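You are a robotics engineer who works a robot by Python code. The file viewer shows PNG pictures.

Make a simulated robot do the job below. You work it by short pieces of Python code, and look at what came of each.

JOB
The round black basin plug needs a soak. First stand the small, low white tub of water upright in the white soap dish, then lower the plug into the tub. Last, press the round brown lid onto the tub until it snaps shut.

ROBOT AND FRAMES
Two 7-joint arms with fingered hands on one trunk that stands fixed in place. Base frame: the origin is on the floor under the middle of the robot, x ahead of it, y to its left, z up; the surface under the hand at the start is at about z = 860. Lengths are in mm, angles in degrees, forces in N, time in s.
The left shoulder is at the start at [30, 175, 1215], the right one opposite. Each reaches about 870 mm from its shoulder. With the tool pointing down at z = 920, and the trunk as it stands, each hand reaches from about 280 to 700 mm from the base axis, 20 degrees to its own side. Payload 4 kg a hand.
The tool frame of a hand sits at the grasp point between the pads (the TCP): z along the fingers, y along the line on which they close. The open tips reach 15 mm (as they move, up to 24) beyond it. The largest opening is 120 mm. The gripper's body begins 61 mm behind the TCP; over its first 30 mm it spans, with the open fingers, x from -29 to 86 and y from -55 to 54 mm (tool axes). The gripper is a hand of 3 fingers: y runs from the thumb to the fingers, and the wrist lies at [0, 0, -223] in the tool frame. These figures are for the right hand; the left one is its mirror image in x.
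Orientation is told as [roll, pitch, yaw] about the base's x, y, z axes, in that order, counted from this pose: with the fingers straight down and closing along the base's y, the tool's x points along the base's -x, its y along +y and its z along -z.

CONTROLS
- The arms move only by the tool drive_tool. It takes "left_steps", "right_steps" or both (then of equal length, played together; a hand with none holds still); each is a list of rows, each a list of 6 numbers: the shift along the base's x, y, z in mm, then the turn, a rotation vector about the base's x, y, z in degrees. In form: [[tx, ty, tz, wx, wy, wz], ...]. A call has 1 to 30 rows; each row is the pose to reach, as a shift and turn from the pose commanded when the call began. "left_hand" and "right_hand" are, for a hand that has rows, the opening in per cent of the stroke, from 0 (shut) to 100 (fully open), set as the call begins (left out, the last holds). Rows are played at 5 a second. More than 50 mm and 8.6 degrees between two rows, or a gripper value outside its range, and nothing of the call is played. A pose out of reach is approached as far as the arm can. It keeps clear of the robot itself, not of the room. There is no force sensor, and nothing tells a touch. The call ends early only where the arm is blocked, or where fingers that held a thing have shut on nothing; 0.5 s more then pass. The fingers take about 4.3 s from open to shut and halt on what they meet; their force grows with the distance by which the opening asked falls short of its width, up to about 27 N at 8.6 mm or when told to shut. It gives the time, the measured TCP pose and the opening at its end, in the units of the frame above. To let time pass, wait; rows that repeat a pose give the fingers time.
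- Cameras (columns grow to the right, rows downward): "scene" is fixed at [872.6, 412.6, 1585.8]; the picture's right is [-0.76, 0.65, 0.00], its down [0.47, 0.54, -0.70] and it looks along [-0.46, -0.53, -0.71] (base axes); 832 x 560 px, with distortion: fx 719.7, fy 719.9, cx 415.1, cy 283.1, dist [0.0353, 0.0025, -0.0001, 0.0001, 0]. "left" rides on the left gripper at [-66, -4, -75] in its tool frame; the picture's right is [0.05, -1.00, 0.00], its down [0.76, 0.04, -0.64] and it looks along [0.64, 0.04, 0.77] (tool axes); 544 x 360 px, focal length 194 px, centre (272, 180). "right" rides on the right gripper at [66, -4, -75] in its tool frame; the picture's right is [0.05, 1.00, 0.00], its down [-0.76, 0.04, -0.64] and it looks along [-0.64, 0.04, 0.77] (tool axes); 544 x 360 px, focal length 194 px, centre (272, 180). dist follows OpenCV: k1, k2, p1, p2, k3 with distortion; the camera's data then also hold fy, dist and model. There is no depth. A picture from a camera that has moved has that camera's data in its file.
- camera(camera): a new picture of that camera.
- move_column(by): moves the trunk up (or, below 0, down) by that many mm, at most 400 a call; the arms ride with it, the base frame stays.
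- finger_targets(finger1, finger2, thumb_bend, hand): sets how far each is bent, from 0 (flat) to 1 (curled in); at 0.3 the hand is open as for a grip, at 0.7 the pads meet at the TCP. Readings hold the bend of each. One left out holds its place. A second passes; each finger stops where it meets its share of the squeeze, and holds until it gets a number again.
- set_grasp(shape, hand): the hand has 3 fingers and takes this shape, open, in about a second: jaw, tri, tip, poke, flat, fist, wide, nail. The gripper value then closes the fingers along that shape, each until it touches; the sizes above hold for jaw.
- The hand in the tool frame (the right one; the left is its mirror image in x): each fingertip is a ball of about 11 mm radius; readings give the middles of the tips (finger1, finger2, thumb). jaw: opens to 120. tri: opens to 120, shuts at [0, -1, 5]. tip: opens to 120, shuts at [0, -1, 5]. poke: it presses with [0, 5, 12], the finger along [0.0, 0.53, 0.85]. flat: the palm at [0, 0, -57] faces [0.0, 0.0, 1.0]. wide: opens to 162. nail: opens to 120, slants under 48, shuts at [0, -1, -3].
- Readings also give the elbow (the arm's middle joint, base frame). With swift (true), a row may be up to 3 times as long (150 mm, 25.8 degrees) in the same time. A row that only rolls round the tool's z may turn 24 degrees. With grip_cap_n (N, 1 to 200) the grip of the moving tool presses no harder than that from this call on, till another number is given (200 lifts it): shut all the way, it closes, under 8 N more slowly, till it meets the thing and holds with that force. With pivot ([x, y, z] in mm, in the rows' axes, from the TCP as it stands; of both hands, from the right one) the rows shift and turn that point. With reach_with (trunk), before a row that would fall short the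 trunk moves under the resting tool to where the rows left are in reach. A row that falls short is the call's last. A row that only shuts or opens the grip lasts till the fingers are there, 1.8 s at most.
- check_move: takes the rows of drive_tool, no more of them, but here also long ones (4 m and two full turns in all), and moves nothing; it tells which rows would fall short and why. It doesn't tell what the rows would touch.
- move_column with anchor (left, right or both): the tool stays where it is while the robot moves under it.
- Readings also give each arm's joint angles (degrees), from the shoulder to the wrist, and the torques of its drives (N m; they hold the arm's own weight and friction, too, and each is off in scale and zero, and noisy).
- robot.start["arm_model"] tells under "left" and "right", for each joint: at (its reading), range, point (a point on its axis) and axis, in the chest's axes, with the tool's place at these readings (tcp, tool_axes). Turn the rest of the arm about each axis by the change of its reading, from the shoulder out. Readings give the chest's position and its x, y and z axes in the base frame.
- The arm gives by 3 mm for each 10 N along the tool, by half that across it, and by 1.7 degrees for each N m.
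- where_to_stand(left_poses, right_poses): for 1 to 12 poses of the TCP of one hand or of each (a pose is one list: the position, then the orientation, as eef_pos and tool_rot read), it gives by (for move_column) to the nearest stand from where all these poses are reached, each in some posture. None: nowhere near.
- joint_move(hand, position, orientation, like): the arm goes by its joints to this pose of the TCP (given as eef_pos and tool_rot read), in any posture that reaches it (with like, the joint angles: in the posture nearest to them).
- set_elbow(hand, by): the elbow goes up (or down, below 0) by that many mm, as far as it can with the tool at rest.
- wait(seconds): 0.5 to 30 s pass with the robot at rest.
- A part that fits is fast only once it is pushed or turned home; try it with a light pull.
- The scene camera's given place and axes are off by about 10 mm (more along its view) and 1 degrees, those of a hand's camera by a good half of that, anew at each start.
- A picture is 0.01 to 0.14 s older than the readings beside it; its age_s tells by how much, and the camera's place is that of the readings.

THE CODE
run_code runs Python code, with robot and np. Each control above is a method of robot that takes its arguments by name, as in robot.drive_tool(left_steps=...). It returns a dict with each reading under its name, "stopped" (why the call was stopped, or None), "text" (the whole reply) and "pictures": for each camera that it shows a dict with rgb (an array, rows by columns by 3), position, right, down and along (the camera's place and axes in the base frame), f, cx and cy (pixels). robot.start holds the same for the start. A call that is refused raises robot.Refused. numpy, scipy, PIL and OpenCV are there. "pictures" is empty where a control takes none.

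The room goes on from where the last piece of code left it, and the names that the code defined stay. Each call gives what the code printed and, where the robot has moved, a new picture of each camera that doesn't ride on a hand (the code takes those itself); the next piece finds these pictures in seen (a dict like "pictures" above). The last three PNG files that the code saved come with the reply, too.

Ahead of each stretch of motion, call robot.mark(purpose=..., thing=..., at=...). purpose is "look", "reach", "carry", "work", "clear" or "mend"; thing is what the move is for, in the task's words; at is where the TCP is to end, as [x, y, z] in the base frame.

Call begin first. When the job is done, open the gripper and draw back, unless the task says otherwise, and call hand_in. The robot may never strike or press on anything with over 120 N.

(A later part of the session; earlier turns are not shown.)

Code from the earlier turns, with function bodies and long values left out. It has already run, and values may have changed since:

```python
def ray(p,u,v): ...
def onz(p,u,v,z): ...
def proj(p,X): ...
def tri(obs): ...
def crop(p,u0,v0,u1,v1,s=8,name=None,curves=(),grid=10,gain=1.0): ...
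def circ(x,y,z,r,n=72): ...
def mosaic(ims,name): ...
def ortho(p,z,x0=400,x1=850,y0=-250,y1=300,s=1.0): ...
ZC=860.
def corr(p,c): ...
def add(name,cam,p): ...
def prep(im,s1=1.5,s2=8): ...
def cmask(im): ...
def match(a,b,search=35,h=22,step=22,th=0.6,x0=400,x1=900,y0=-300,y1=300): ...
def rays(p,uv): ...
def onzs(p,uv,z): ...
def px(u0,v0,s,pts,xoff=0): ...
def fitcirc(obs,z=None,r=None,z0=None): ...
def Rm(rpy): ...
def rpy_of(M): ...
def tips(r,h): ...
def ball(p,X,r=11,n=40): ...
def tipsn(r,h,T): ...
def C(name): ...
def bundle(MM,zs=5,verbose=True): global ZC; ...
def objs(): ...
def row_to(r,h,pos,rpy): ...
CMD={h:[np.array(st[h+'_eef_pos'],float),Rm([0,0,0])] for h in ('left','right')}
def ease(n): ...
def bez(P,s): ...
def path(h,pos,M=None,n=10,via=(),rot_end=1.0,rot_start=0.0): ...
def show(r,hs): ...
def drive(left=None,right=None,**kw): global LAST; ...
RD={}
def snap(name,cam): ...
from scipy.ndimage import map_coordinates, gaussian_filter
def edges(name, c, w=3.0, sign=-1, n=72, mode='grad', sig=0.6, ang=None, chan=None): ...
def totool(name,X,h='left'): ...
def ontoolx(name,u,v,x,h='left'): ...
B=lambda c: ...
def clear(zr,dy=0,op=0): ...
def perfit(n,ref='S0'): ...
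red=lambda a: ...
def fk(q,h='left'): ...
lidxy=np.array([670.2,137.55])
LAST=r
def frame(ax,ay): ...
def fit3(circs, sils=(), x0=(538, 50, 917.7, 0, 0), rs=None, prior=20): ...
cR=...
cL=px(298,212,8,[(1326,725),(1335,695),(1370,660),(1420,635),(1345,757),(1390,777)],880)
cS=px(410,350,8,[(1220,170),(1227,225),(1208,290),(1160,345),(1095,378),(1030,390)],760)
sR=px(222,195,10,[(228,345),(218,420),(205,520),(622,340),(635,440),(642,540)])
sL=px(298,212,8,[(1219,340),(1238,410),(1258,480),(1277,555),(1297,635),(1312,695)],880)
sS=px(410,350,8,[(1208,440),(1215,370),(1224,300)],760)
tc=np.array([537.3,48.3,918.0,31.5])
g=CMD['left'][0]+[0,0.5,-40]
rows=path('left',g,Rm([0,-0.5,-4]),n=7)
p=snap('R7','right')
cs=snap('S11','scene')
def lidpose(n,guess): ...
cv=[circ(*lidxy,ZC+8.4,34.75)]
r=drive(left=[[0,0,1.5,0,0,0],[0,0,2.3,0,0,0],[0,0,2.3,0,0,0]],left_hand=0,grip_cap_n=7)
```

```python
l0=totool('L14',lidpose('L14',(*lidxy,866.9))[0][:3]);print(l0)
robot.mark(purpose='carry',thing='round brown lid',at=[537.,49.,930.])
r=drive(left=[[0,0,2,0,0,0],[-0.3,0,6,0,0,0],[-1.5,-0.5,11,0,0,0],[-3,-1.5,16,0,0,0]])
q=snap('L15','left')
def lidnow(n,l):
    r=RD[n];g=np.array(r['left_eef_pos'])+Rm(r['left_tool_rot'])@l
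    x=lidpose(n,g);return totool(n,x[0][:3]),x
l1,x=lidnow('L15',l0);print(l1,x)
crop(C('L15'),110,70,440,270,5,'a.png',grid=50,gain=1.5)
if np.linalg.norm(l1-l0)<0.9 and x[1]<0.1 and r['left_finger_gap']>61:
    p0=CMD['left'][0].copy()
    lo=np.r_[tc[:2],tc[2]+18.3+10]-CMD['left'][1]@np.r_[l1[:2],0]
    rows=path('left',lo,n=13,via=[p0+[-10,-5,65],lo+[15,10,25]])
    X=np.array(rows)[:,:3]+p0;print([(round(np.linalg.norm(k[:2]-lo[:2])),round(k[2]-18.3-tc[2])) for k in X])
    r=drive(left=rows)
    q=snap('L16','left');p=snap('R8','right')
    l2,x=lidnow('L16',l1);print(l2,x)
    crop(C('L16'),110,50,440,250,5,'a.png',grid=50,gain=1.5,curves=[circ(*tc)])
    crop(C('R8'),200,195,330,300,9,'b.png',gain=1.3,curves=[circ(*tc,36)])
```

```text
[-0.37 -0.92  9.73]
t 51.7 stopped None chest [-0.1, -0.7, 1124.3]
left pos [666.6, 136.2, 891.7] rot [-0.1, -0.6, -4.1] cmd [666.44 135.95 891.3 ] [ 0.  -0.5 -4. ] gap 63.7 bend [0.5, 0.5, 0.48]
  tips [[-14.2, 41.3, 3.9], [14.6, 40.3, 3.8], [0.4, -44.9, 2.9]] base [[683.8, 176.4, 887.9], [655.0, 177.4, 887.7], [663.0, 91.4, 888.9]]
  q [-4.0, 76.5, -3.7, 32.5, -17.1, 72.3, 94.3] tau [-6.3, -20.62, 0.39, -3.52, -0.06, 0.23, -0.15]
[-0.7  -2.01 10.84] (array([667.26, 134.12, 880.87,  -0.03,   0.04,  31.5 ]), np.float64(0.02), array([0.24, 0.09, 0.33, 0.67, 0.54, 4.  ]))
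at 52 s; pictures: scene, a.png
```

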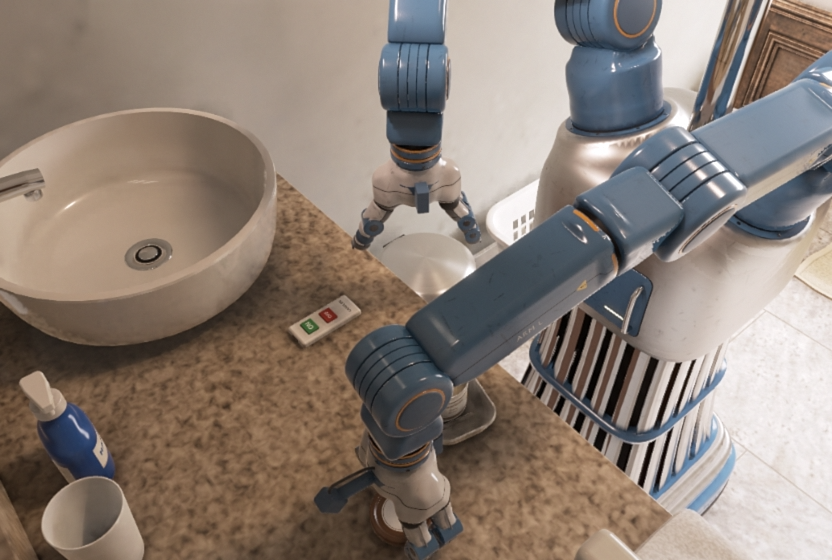

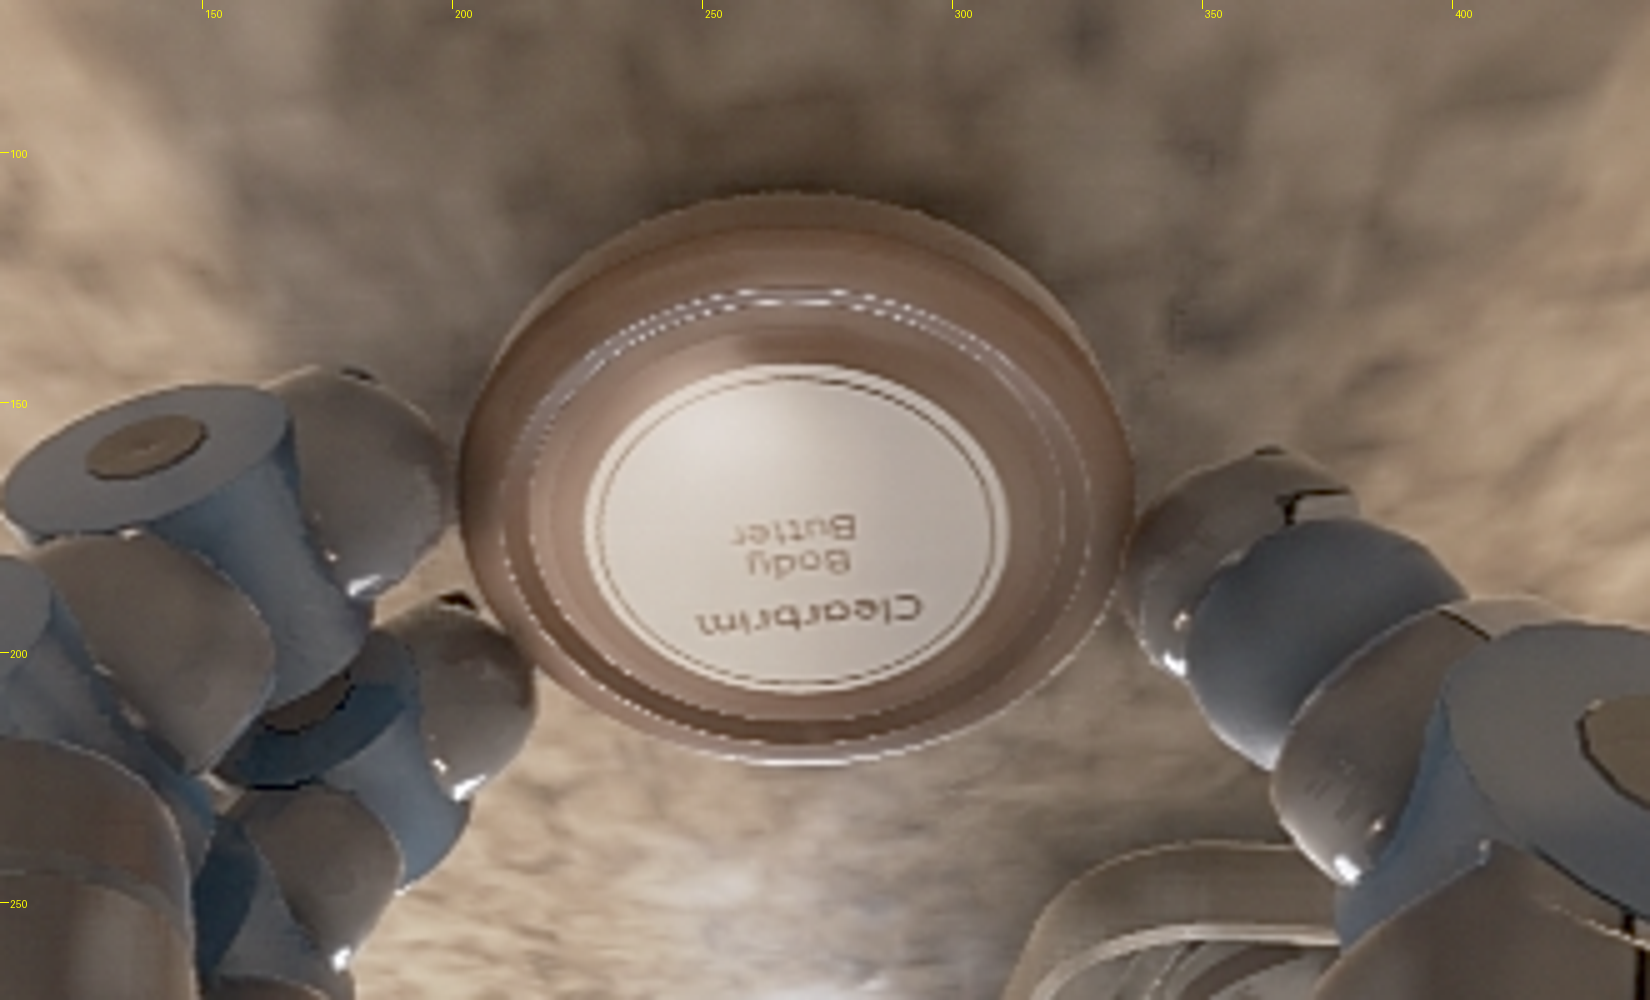

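```python
def snap(name,cam):
    r=robot.camera(camera=cam);add(name,cam,r['pictures'][cam]);RD[name]=r if 'left_eef_pos' in r else LAST;return C(name)
l1=np.array([-0.5,-1.3,10.2])
p0=CMD['left'][0].copy()
lo=np.r_[tc[:2],tc[2]+18.3+10]-CMD['left'][1]@np.r_[l1[:2],0]
rows=path('left',lo,n=13,via=[p0+[-10,-5,65],lo+[15,10,25]])
X=np.array(rows)[:,:3]+p0;print([(round(np.linalg.norm(k[:2]-lo[:2])),round(k[2]-18.3-tc[2])) for k in X])
th=X+CMD['left'][1]@[0,-47,18.5];cl=[(round(np.linalg.norm(k[:2]-tc[:2])),round(k[2]-tc[2])) for k in th];print(cl)
assert all(z>5 for d,z in cl if d<75)
r=drive(left=rows)
q=snap('L16','left');p=snap('R8','right');cs=snap('S12','scene')
print(RD['L16'].keys())
l2,x=lidnow('L16',l1);print(l2,x)
perfit('L16');perfit('R8')
print(lidpose('L16',x[0][:3]))
crop(C('L16'),110,50,440,250,5,'a.png',grid=50,gain=1.5,curves=[circ(*tc)])
mosaic([crop(C('R8'),210,195,320,300,8,gain=1.3,curves=[circ(*tc,36)]),crop(cs,390,330,500,450,7,gain=1.3,curves=[circ(*tc,36)])],'b.png')
```

```text
[(155, -42), (153, -35), (147, -23), (136, -11), (120, 1), (100, 10), (79, 17), (57, 20), (37, 21), (21, 20), (8, 16), (2, 12), (0, 10)]
[(132, -43), (130, -35), (124, -24), (113, -11), (98, 1), (80, 10), (62, 16), (46, 20), (37, 21), (37, 20), (41, 16), (45, 12), (46, 10)]
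t 58.0 stopped None chest [-0.1, -0.7, 1124.3]
left pos [536.7, 49.0, 948.5] rot [-0.1, -0.5, -4.1] cmd [536.89  49.63 946.3 ] [ 0.  -0.5 -4. ] gap 63.7 bend [0.49, 0.5, 0.48]
  tips [[-14.3, 42.2, 4.8], [15.1, 41.1, 4.2], [0.4, -44.9, 2.9]] base [[554.0, 90.1, 943.8], [524.6, 91.1, 944.1], [533.1, 4.2, 945.7]]
  q [-19.1, 49.7, -6.7, 84.8, -18.3, 51.7, 112.5] tau [-5.06, -16.91, 0.7, -3.31, -0.03, 0.03, -0.13]
dict_keys(['stopped', 'text', 'time', 'left_eef_pos', 'left_tool_rot', 'left_finger_gap', 'left_shape', 'left_bend', 'left_fingertips', 'left_joint angles', 'left_joint torques', 'left_elbow', 'right_eef_pos', 'right_tool_rot', 'right_finger_gap', 'right_shape', 'right_bend', 'right_fingertips', 'right_joint angles', 'right_joint torques', 'right_elbow', "left joints allow a turn about the tool's z of", 'trunk travel left (down, up)', 'chest position', 'chest axes', 'pictures'])
[ 0.01 -0.8  10.  ] (array([536.72,  48.18, 938.5 ,  -0.5 ,  -0.03,  31.5 ]), np.float64(0.03), array([0.23, 0.09, 0.31, 0.48, 0.49, 4.  ]))
L16 45 read [536.7  49.  948.5] by picture [537.66  48.77 946.8 ] rot [ 0.05  0.05 -0.01]
R8 108 read [ 438.1 -112.1  974.4] by picture [ 437.61 -112.39  975.38] rot [-0.07  0.01 -0.08]
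(array([537.29,  48.  , 936.54,  -0.07,   2.43,  31.5 ]), np.float64(0.17), array([0.29, 0.1 , 0.36, 0.77, 1.43, 4.  ]))
at 59 s; pictures: scene, a.png, b.png
```

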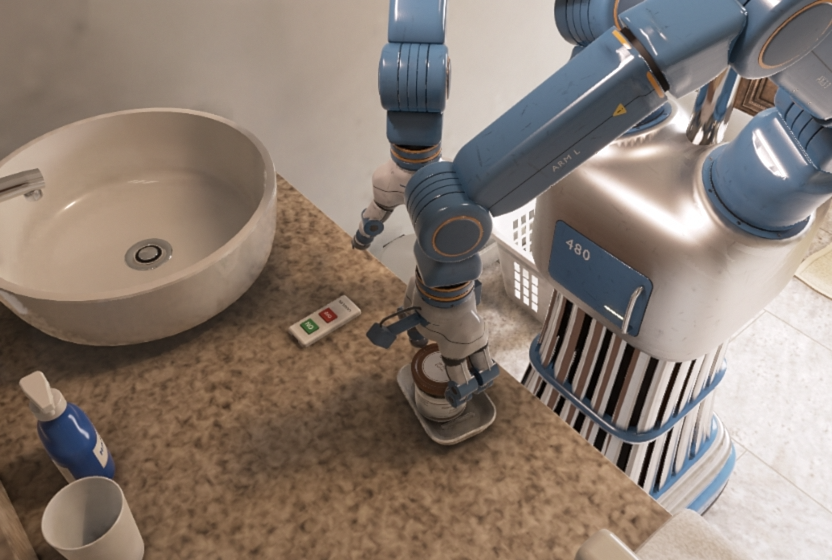

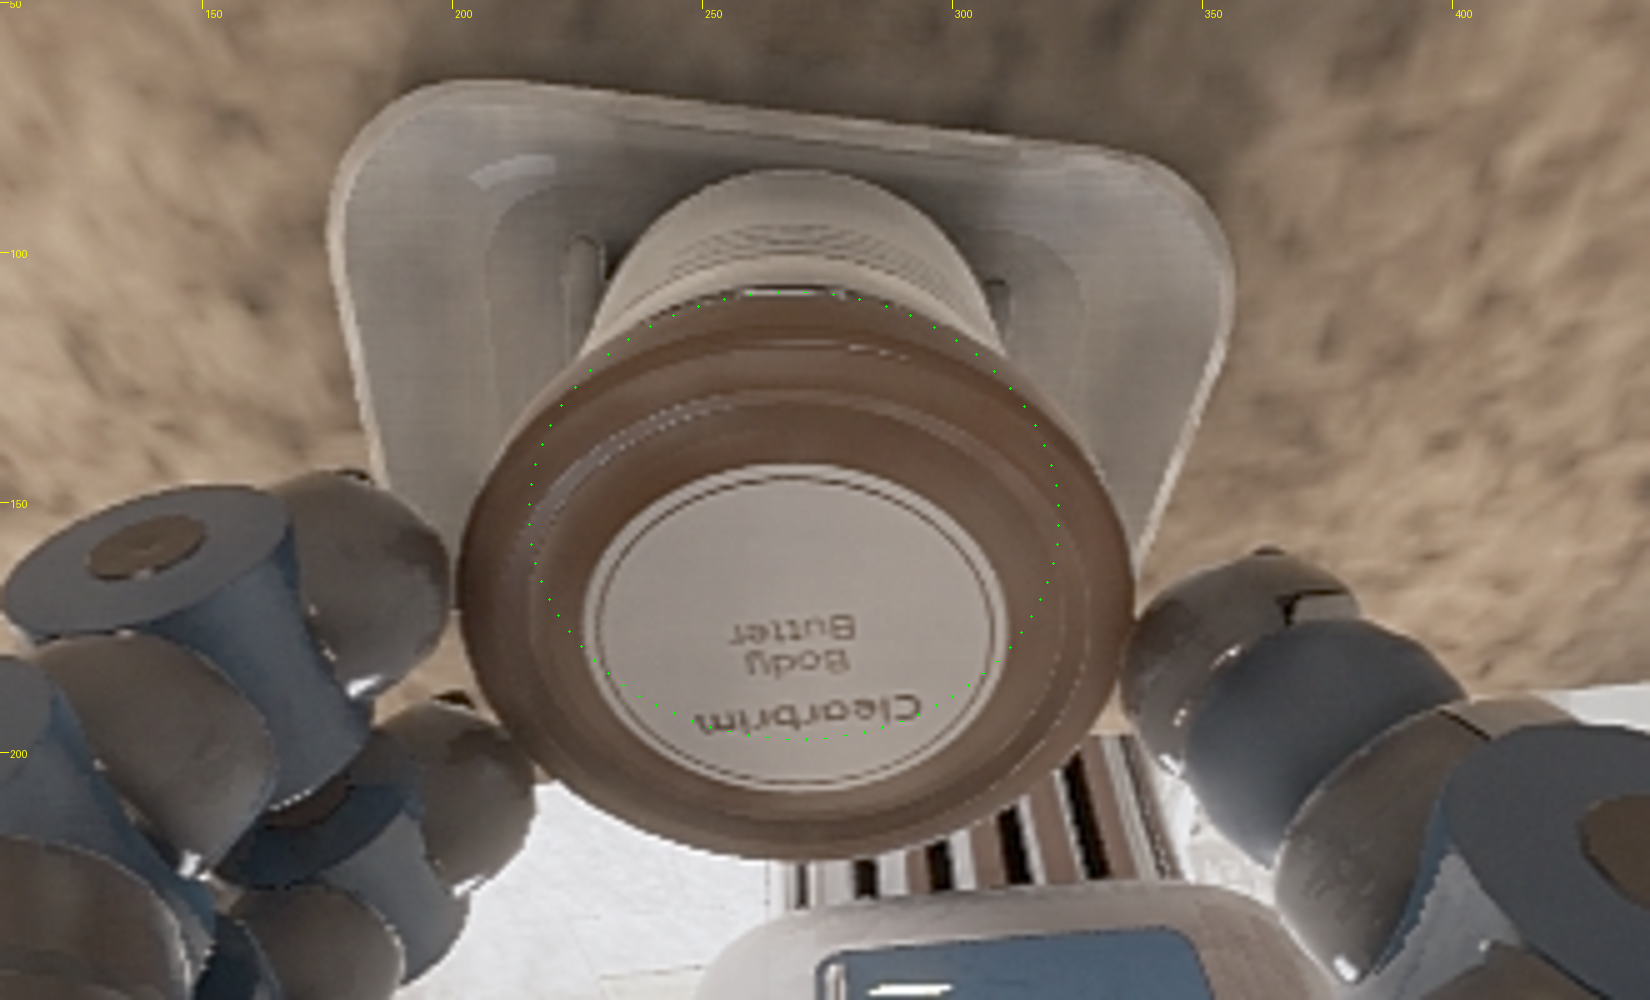

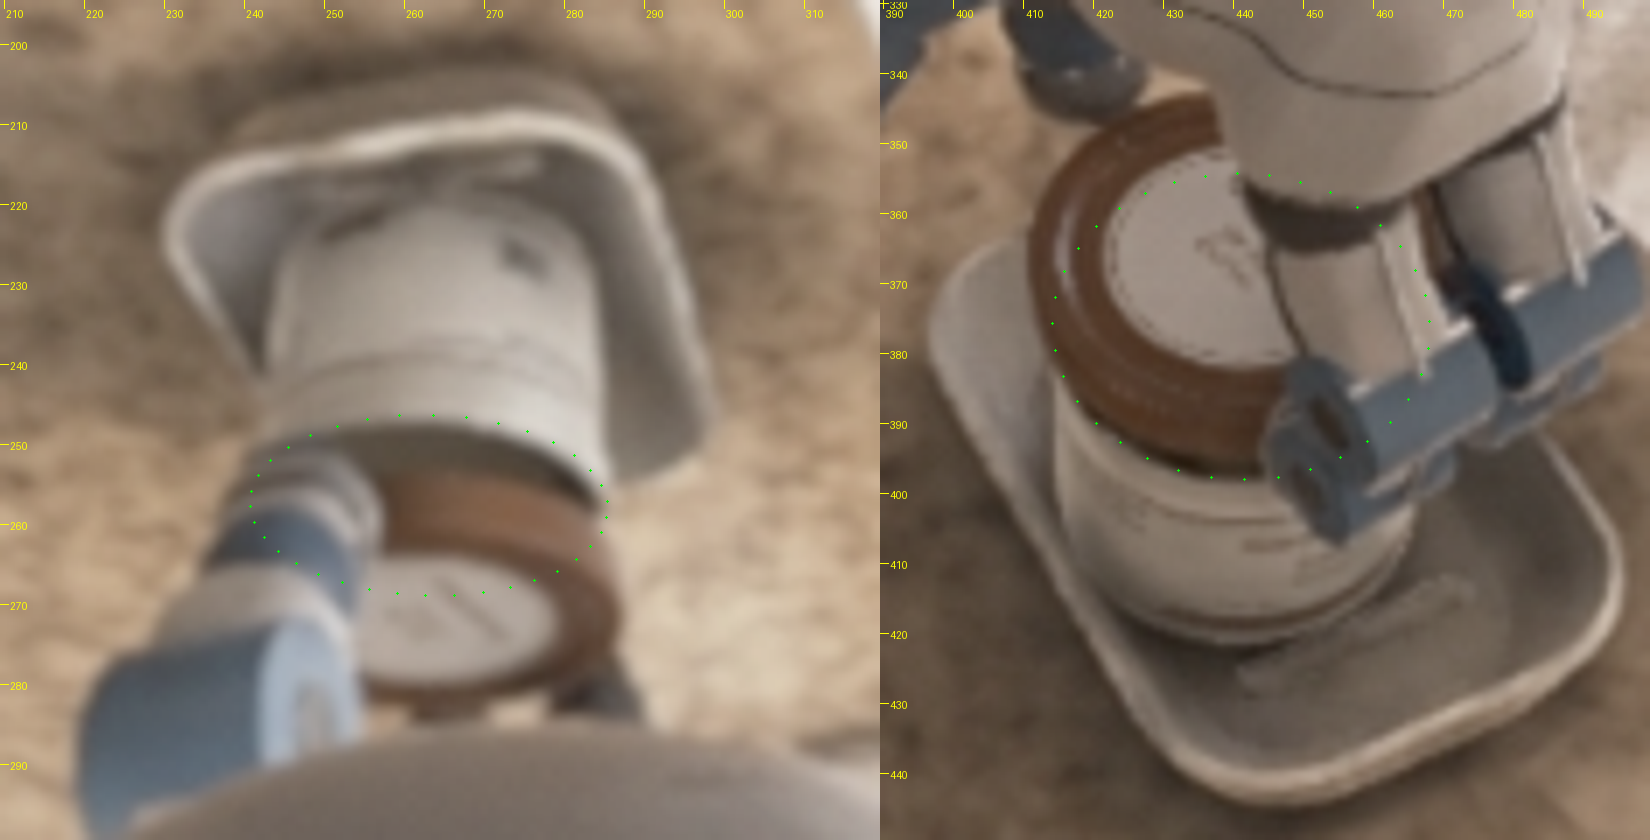

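```python
g=(537.6,48.0,936.8)
labL=edges('L16',(*g,22.2),w=1.0,sig=0.8)
labS=edges('S12',(*g,22.2),w=2.5,ang=np.arange(-120,50,6))
labR=edges('R8',(*g,22.2),w=4,ang=np.arange(30,260,8))
print(fit3([('L16',labL,0,22.2)],x0=(*g,0,0)))
print(fit3([('S12',labS,0,22.3),('R8',labR,0,22.3)],x0=(*g,0,0),prior=0.5))
print(fit3([('L16',labL,0,22.2),('S12',labS,0,22.3),('R8',labR,0,22.3)],x0=(*g,0,0)))
cS2=px(390,330,7,[(1075,400),(1105,435),(1150,460),(1200,477),(1250,481)],880)
sS2=px(390,330,7,[(1053,390),(1055,440),(1058,500)],880)
sL2=px(110,50,5,[(582,345),(597,310),(612,275),(1002,340),(988,300),(975,268)])
print(fit3([('R6',cR,0,31.5),('L11',cL,0,31.5),('S10',cS,0,31.5),('S12',cS2,0,31.5)],[('R6',sR),('L11',sL),('S10',sS),('S12',sS2),('L16',sL2)]))
```

```text
(array([537.65,  47.94, 936.78,  -0.45,  -0.  ,  31.5 ]), np.float64(0.03), array([0.23, 0.09, 0.31, 0.48, 0.49, 4.  ]))
(array([538.05,  48.3 , 937.19,   0.  ,   0.03,  31.5 ]), np.float64(0.13), array([0.11, 0.12, 0.09, 0.17, 0.19, 4.  ]))
(array([537.94,  48.01, 937.13,  -0.15,  -0.03,  31.5 ]), np.float64(0.15), array([0.08, 0.07, 0.1 , 0.31, 0.3 , 4.  ]))
(array([537.58,  48.48, 917.95,  -0.15,  -0.45,  31.46]), np.float64(0.21), array([0.13, 0.12, 0.14, 0.22, 0.26, 0.12]))
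at 59 s; pictures: none, as the robot has not moved
```

```python
g=CMD['left'][0]+[-0.3,0.4,-16]
robot.mark(purpose='carry',thing='round brown lid',at=[float(v) for v in g])
r=drive(left=path('left',g,n=7))
def lidcheck(k,guess=None,left=True):
    Ln,Rn,Sn='L'+k,'R'+k,'S'+k
    snap(Ln,'left');snap(Rn,'right');snap(Sn,'scene')
    t=perfit(Ln);perfit(Rn)
    g=np.array(guess) if guess is not None else t+Rm(RD[Ln]['left_tool_rot'])@[0,-0.8,10]
    for w in (1.8,1.0):
        labL=edges(Ln,(*g,22.2+w/3),w=w,sig=0.8);x=fit3([(Ln,labL,0,22.2)],x0=(*g,0,0));g=x[0][:3]
    print('left',x)
    labS=edges(Sn,(*g,22.2),w=2.5,ang=np.arange(-120,50,6));labR=edges(Rn,(*g,22.2),w=4,ang=np.arange(30,260,8))
    print('scene+right',fit3([(Sn,labS,0,22.3),(Rn,labR,0,22.3)],x0=(*g,0,0),prior=0.5))
    cv=[circ(*tc,36),circ(tc[0],tc[1],tc[2]-47,31.3,36)]
    crop(C(Ln),110,50,440,250,5,'a.png',grid=50,gain=1.5,curves=cv)
    mosaic([crop(C(Rn),210,195,320,300,8,gain=1.3,curves=cv),crop(C(Sn),390,330,500,450,7,gain=1.3,curves=cv)],'b.png')
    return g
tc=np.array([537.6,48.45,917.95,31.5])
gl=lidcheck('20')
```

```text
t 59.6 stopped stopped in row 3 (left hand): the held thing left the tool; the commanded pose is now the measured one chest [-0.1, -0.7, 1124.3]
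left pos [536.7, 50.3, 940.9] rot [-0.1, -0.5, -4.1] cmd [536.59  50.03 930.3 ] [ 0.  -0.5 -4. ] gap 53.5 bend [0.53, 0.54, 0.52]
  tips [[-14.6, 36.1, 3.6], [15.4, 34.9, 3.4], [0.7, -38.0, 1.7]] base [[553.9, 85.3, 937.4], [523.9, 86.2, 937.3], [533.3, 12.4, 939.3]]
  q [-19.1, 50.3, -6.8, 85.0, -18.3, 51.0, 112.6] tau [-4.56, -16.9, 0.74, -2.77, 0.04, 0.01, -0.17]
time: 59.6
left_eef_pos: [536.7, 50.3, 940.9]
left_tool_rot: [-0.1, -0.5, -4.1]
left_finger_gap: 53.5
left_shape: jaw
left_bend: [0.53, 0.54, 0.52]
left_fingertips: [[-14.6, 36.1, 3.6], [15.4, 34.9, 3.4], [0.7, -38.0, 1.7]]
left_joint angles: [-19.1, 50.3, -6.8, 85.0, -18.3, 51.0, 112.6]
left_joint torques: [-4.56, -16.9, 0.74, -2.77, 0.04, 0.01, -0.17]
left_elbow: [293.6, 156.8, 1328.3]
right_eef_pos: [438.1, -112.1, 974.5]
right_tool_rot: [-0.1, 0.1, 59.9]
right_finger_gap: 119.0
right_shape: jaw
right_bend: [0.3, 0.3, 0.31]
right_fingertips: [[14.5, 70.8, 5.2], [-15.0, 70.6, 5.3], [0.0, -72.5, 2.3]]
right_joint angles: [7.9, 32.8, 24.6, 111.8, -43.1, 52.0, -104.7]
right_joint torques: [-6.87, -12.43, 4.5, -4.94, -0.34, -0.22, 0.09]
right_elbow: [236.1, -277.5, 1364.7]
left joints allow a turn about the tool's z of: [310.0, -110.0]
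trunk travel left (down, up): [-187.0, 353.0]
chest position: [-0.1, -0.7, 1124.3]
chest axes: [[1.0, 0.0, -0.0004], [0.0, 1.0, 0.0], [0.0004, 0.0, 1.0]]
stopped in row 3 (left hand): the held thing left the tool; the commanded pose is now the measured one
L20 37 read [536.7  50.3 940.9] by picture [537.29  50.55 940.61] rot [ 0.03 -0.02 -0.  ]
R20 106 read [ 438.1 -112.1  974.5] by picture [ 437.6  -112.37  975.43] rot [-0.07  0.   -0.07]
left (array([540.81,  48.75, 935.35,   0.24,   0.34,  31.5 ]), np.float64(0.28), array([0.39, 0.17, 0.56, 0.79, 0.89, 4.  ]))
scene+right (array([541.54,  47.35, 935.01,   0.07,   0.02,  31.5 ]), np.float64(1.01), array([0.26, 0.28, 0.19, 0.2 , 0.2 , 4.  ]))
at 60 s; pictures: scene, a.png, b.png
```

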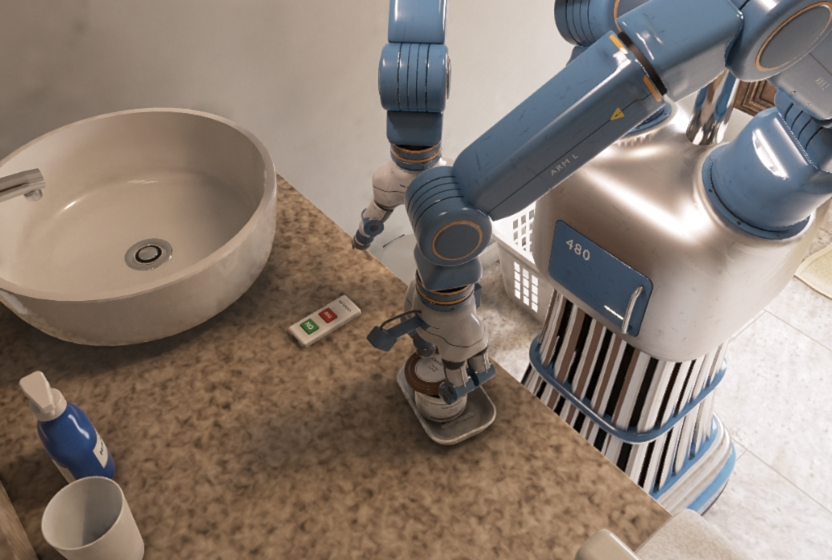

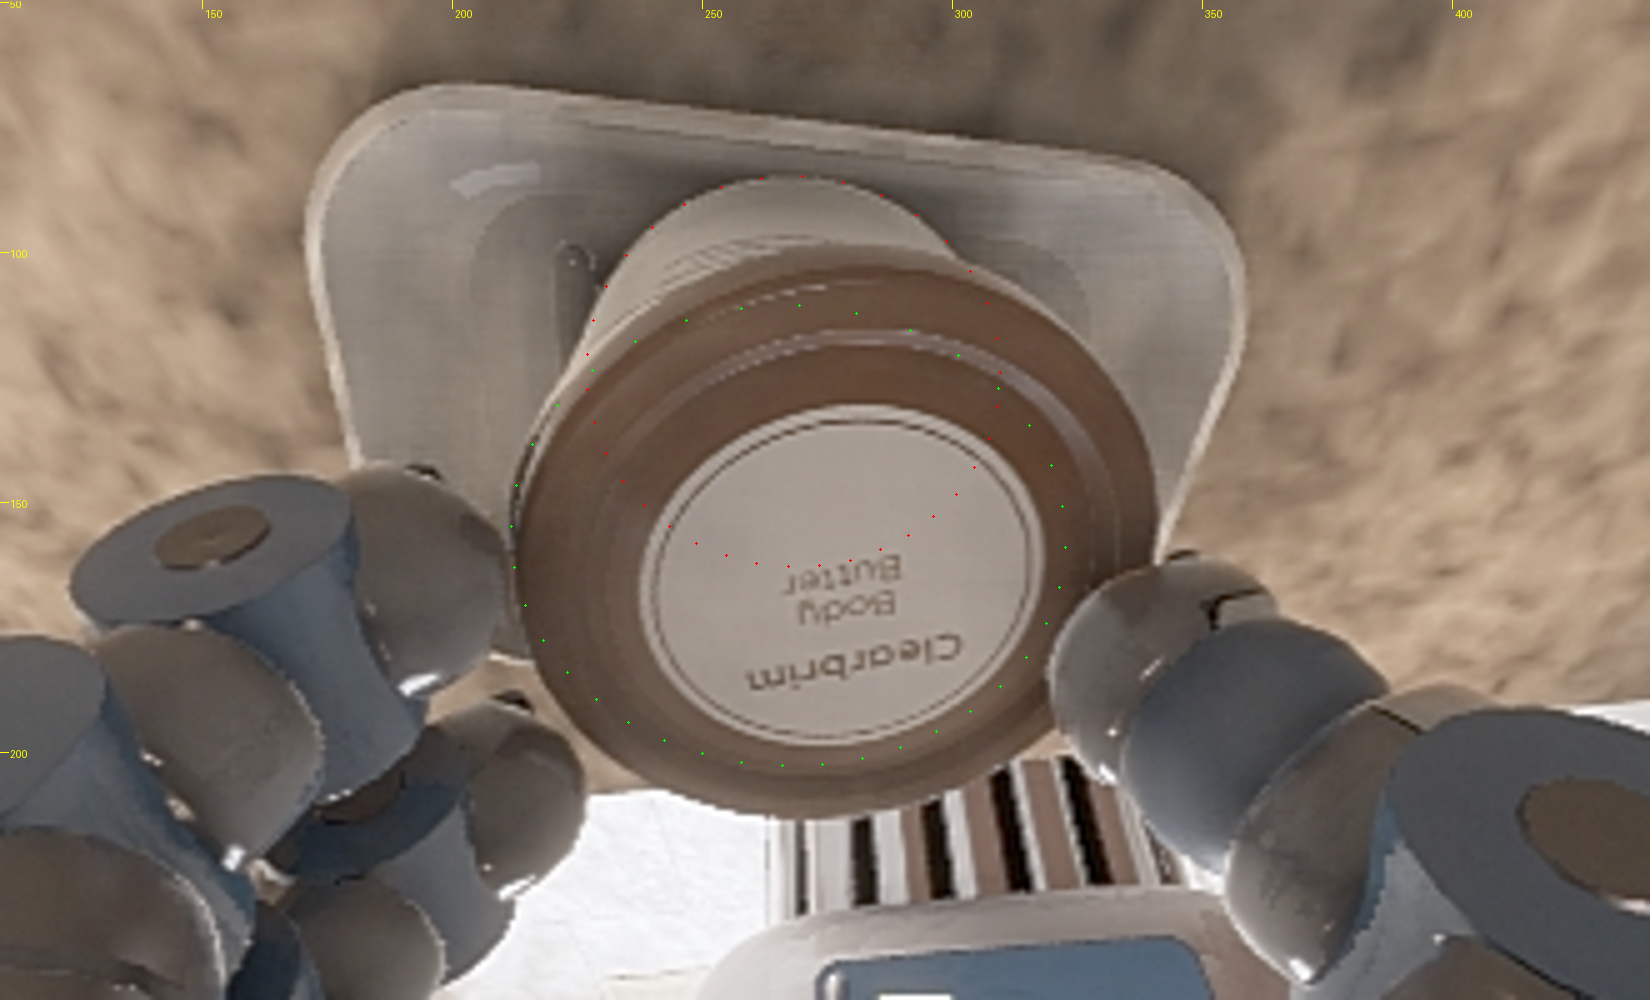

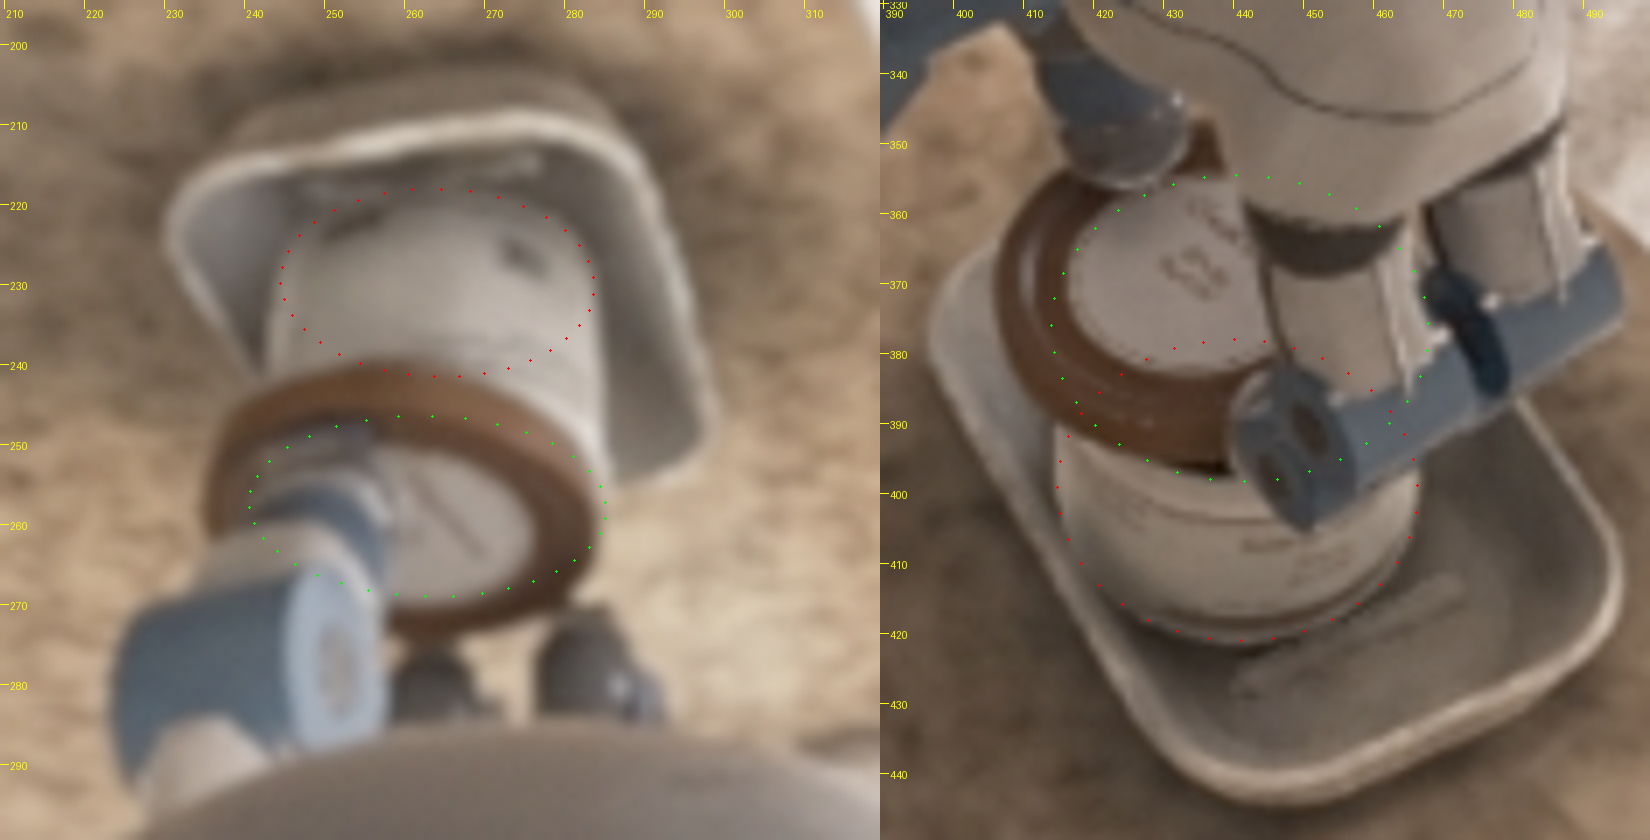

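```python
CMD['left']=[np.array([537.0,50.4,940.7]),Rm([-0.1,-0.5,-4.1])]
snap('L21','left');snap('R21','right');snap('S21','scene');print(RD['S21']['time'],RD['S21']['left_finger_gap'],RD['S21']['left_fingertips'],RD['S21']['left_eef_pos'])
perfit('L21');perfit('R21')
def circ3(x,r,dz=0,n=48,ang=None):
    M=frame(x[3],x[4]);t=np.linspace(0,2*np.pi,n,endpoint=False) if ang is None else np.radians(ang)
    return np.array(x[:3])+np.stack([r*np.cos(t),r*np.sin(t),dz+0*t],1)@M.T
def edges3(name,x,r,dz=0,w=1.0,sign=-1,ang=None,sig=0.8):
    p=C(name);g=gaussian_filter(p['rgb'].astype(float).mean(2),sig);M=frame(x[3],x[4])
    out=[];ds=np.linspace(-w,w,61)
    for t in np.radians(np.arange(0,360,5) if ang is None else ang):
        X=np.array(x[:3])+np.stack([(r+ds)*np.cos(t),(r+ds)*np.sin(t),dz+0*ds],1)@M.T;uv=proj(p,X)
        v=map_coordinates(g,[uv[:,1],uv[:,0]],order=3);k=np.argmax(sign*np.gradient(v))
        if 0<k<60: out.append(uv[k])
    return np.array(out)
man=px(110,50,5,[(860,404),(960,425),(1025,485),(1046,560),(1020,650),(940,718),(820,746),(720,720),(660,665),(640,590),(670,500),(750,432)])
x=fit3([('L20',man,0,22.2)],x0=(540,43,924,0,0));print(x)
x=x[0]
for n in ('L20','L21'):
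    labL=edges3(n,x,22.4);xx=fit3([(n,labL,0,22.2)],x0=x[:5]);print(n,xx)
x=xx[0]
labS=edges3('S21',x,22.2,w=2.5,ang=np.arange(-70,60,6));labR=edges3('R21',x,22.2,w=4,ang=np.arange(70,230,8))
xx=fit3([('L21',labL,0,22.2),('S21',labS,0,22.3),('R21',labR,0,22.3)],x0=x[:5]);print(xx);xl=xx[0]
cv=[circ(*tc,36),circ3(xl,34.7,-7.7),circ3(xl,22.2,0)]
crop(C('L21'),170,70,370,230,8,'a.png',grid=20,gain=1.5,curves=cv)
mosaic([crop(C('R21'),210,215,310,300,9,gain=1.3,curves=cv),crop(C('S21'),390,335,480,425,9,gain=1.5,curves=cv)],'b.png')
```

```text
59.6 53.5 [[-14.6, 36.1, 3.6], [15.4, 34.9, 3.4], [0.7, -38.0, 1.7]] [536.7, 50.3, 940.9]
L21 47 read [536.7  50.3 940.9] by picture [537.86  49.5  940.66] rot [-0.04  0.04 -0.03]
R21 104 read [ 438.1 -112.1  974.5] by picture [ 437.57 -112.32  975.45] rot [-0.07  0.01 -0.08]
(array([538.77,  41.87, 924.53,   5.98,   1.19,  31.5 ]), np.float64(0.08), array([0.54, 0.21, 0.82, 1.38, 1.37, 4.  ]))
L20 (array([538.46,  42.03, 924.08,   7.16,   1.09,  31.5 ]), np.float64(0.03), array([0.22, 0.09, 0.34, 0.54, 0.55, 4.  ]))
L21 (array([539.8 ,  41.83, 926.29,   5.45,   0.28,  31.5 ]), np.float64(0.33), array([0.32, 0.14, 0.52, 1.25, 0.96, 4.  ]))
(array([540.03,  41.86, 926.45,   4.93,   0.31,  31.5 ]), np.float64(0.56), array([0.23, 0.13, 0.31, 0.92, 0.88, 4.  ]))
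at 62 s; pictures: a.png, b.png
```

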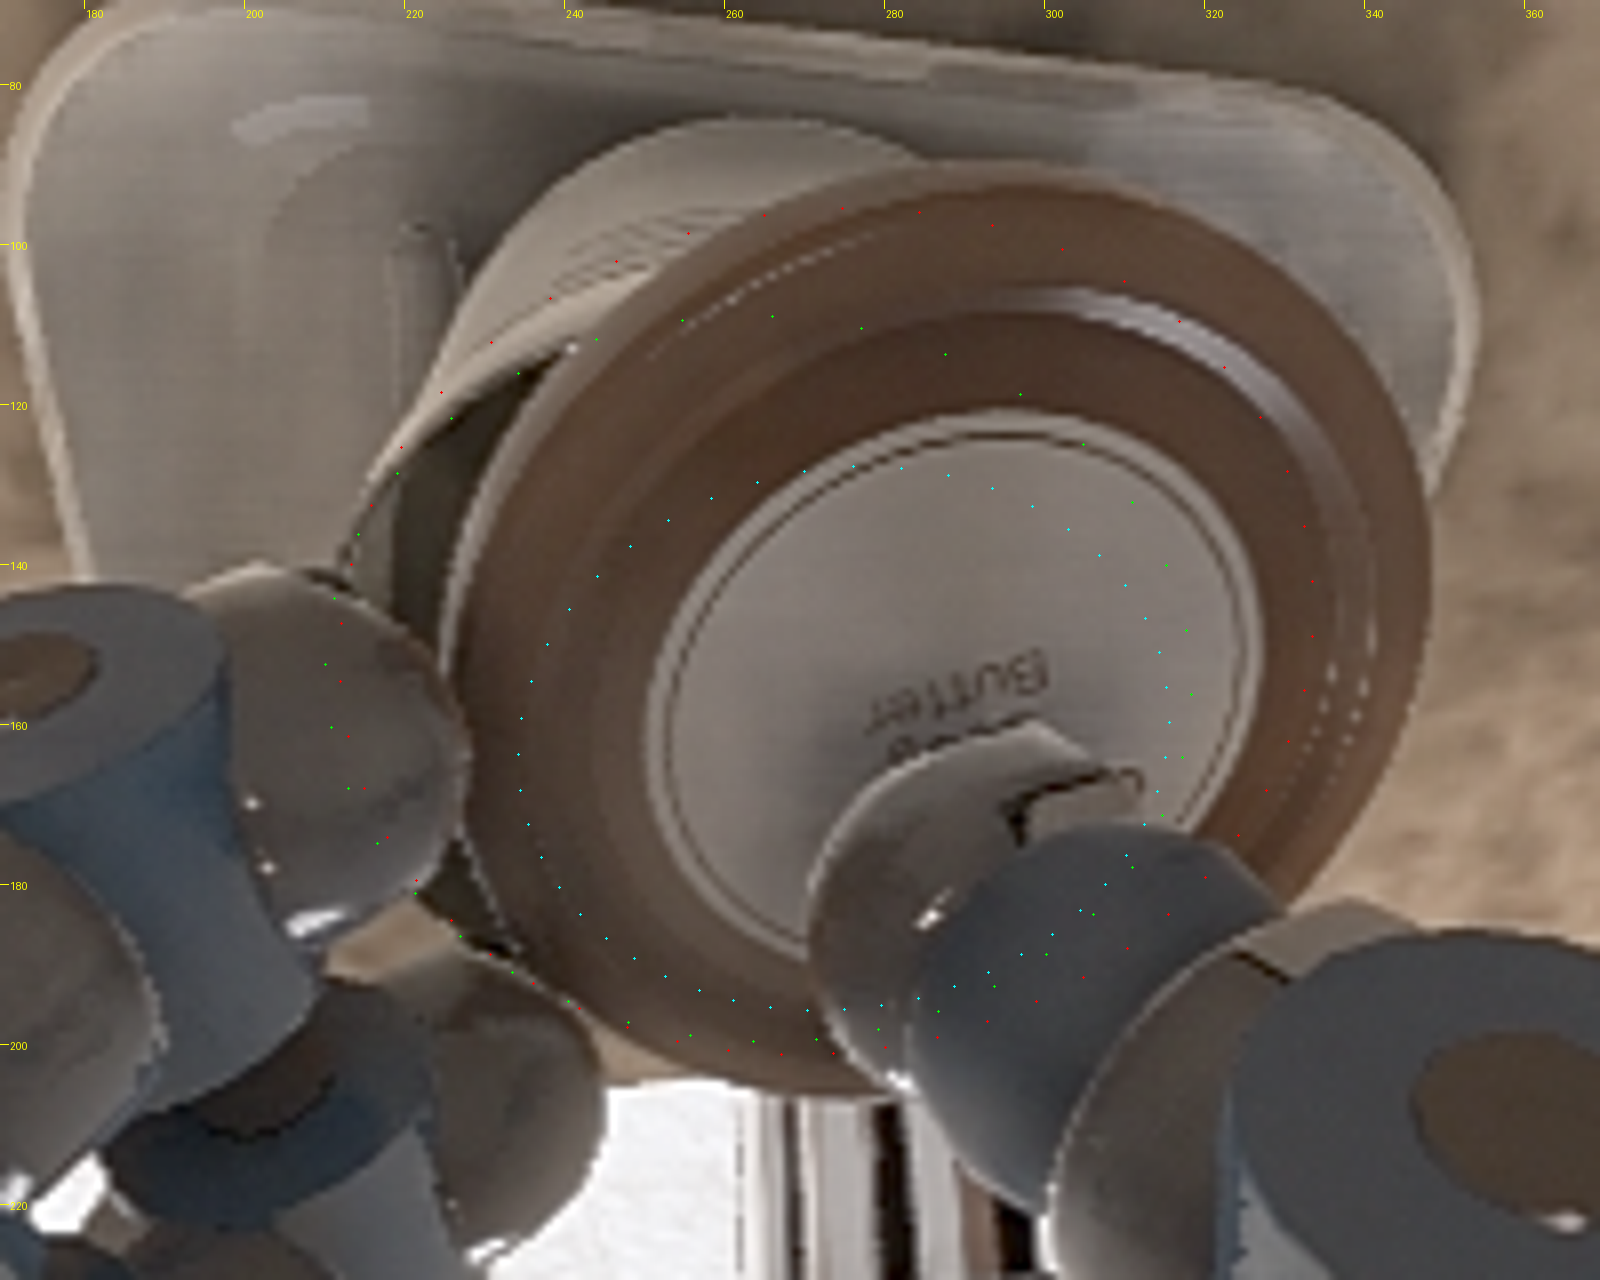

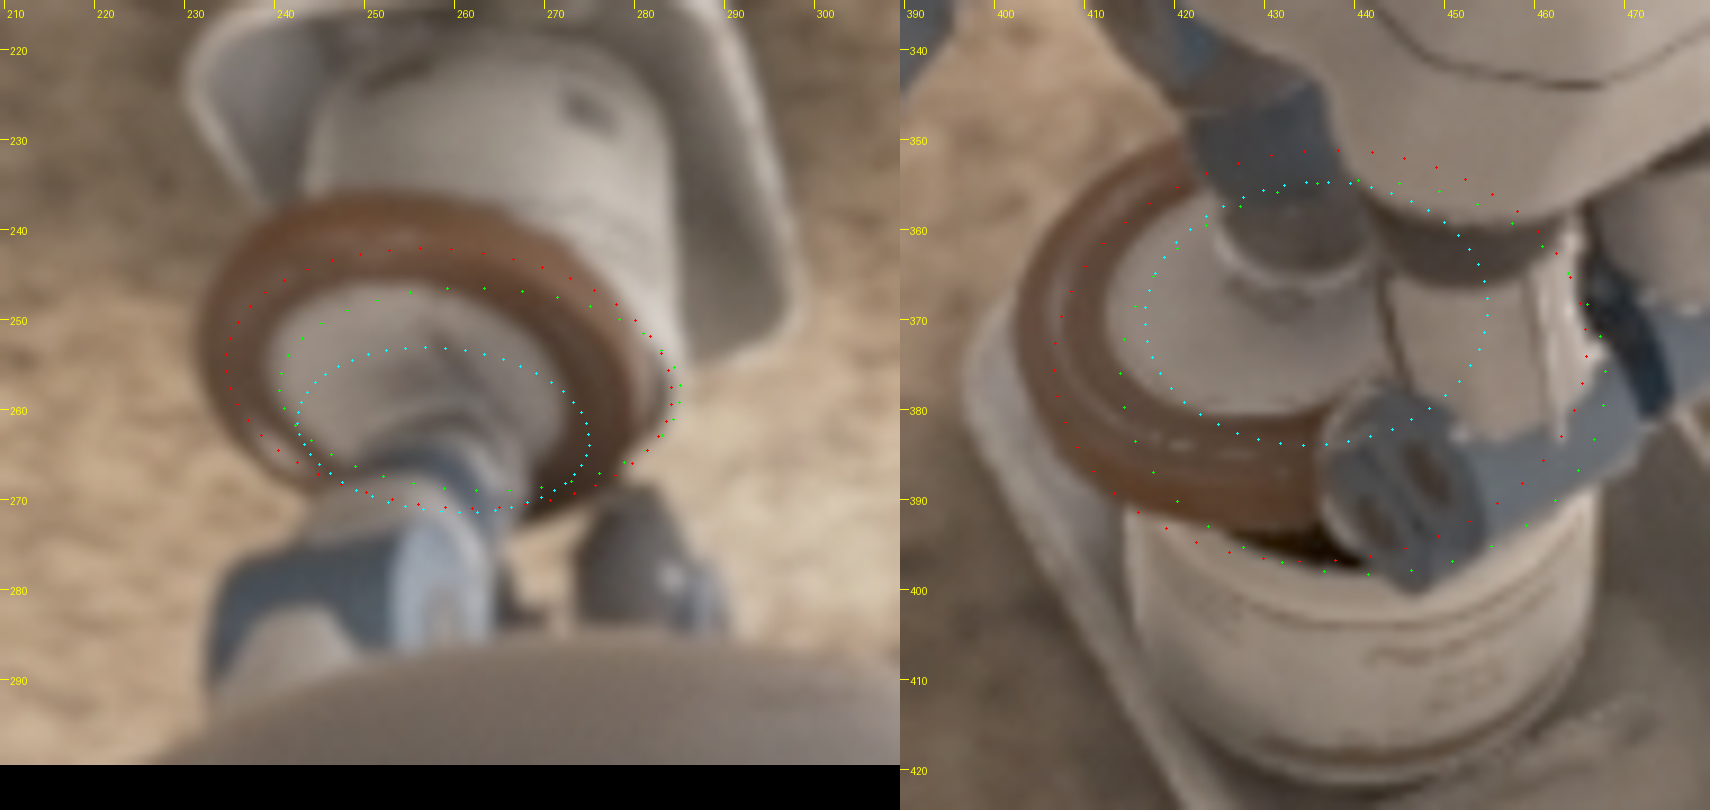

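```python
robot.mark(purpose='mend',thing='round brown lid',at=[537.,38.,943.])
rows=[[0,0,1,0,0,0],[0,0,2,0,0,0],[0,0,2.5,0,0,0]]+[[0,-12*k,2.5,0,0,0] for k in ease(10)]
r=drive(left=rows,left_hand=75)
snap('L22','left');snap('R22','right');snap('S22','scene')
perfit('L22');perfit('R22')
cv=[circ(*tc,36),circ(tc[0],tc[1],tc[2]-47,31.3,36)]
crop(C('L22'),130,50,410,240,6,'a.png',grid=20,gain=1.5,curves=cv)
mosaic([crop(C('R22'),210,205,310,300,9,gain=1.3,curves=cv),crop(C('S22'),390,335,480,430,9,gain=1.5,curves=cv)],'b.png')
```

```text
t 64.6 stopped None chest [-0.2, -0.7, 1124.3]
left pos [536.3, 37.1, 943.7] rot [-0.1, -0.5, -4.1] cmd [537.   38.4 943.2] [-0.1 -0.5 -4.1] gap 89.7 bend [0.4, 0.4, 0.4]
  tips [[-15.5, 55.1, 5.1], [15.5, 55.6, 5.9], [-0.2, -57.7, 3.0]] base [[555.7, 90.9, 938.6], [524.9, 93.7, 937.6], [532.4, -20.5, 940.8]]
  q [-20.2, 50.8, -6.8, 84.1, -18.0, 51.7, 113.5] tau [-5.1, -17.68, 0.62, -2.84, 0.0, 0.08, -0.15]
L22 38 read [536.3  37.1 943.7] by picture [536.01  36.54 943.11] rot [-0.06 -0.01 -0.03]
R22 103 read [ 438.  -112.1  974.5] by picture [ 437.55 -112.25  975.45] rot [-0.07  0.01 -0.08]
at 65 s; pictures: scene, a.png, b.png
```

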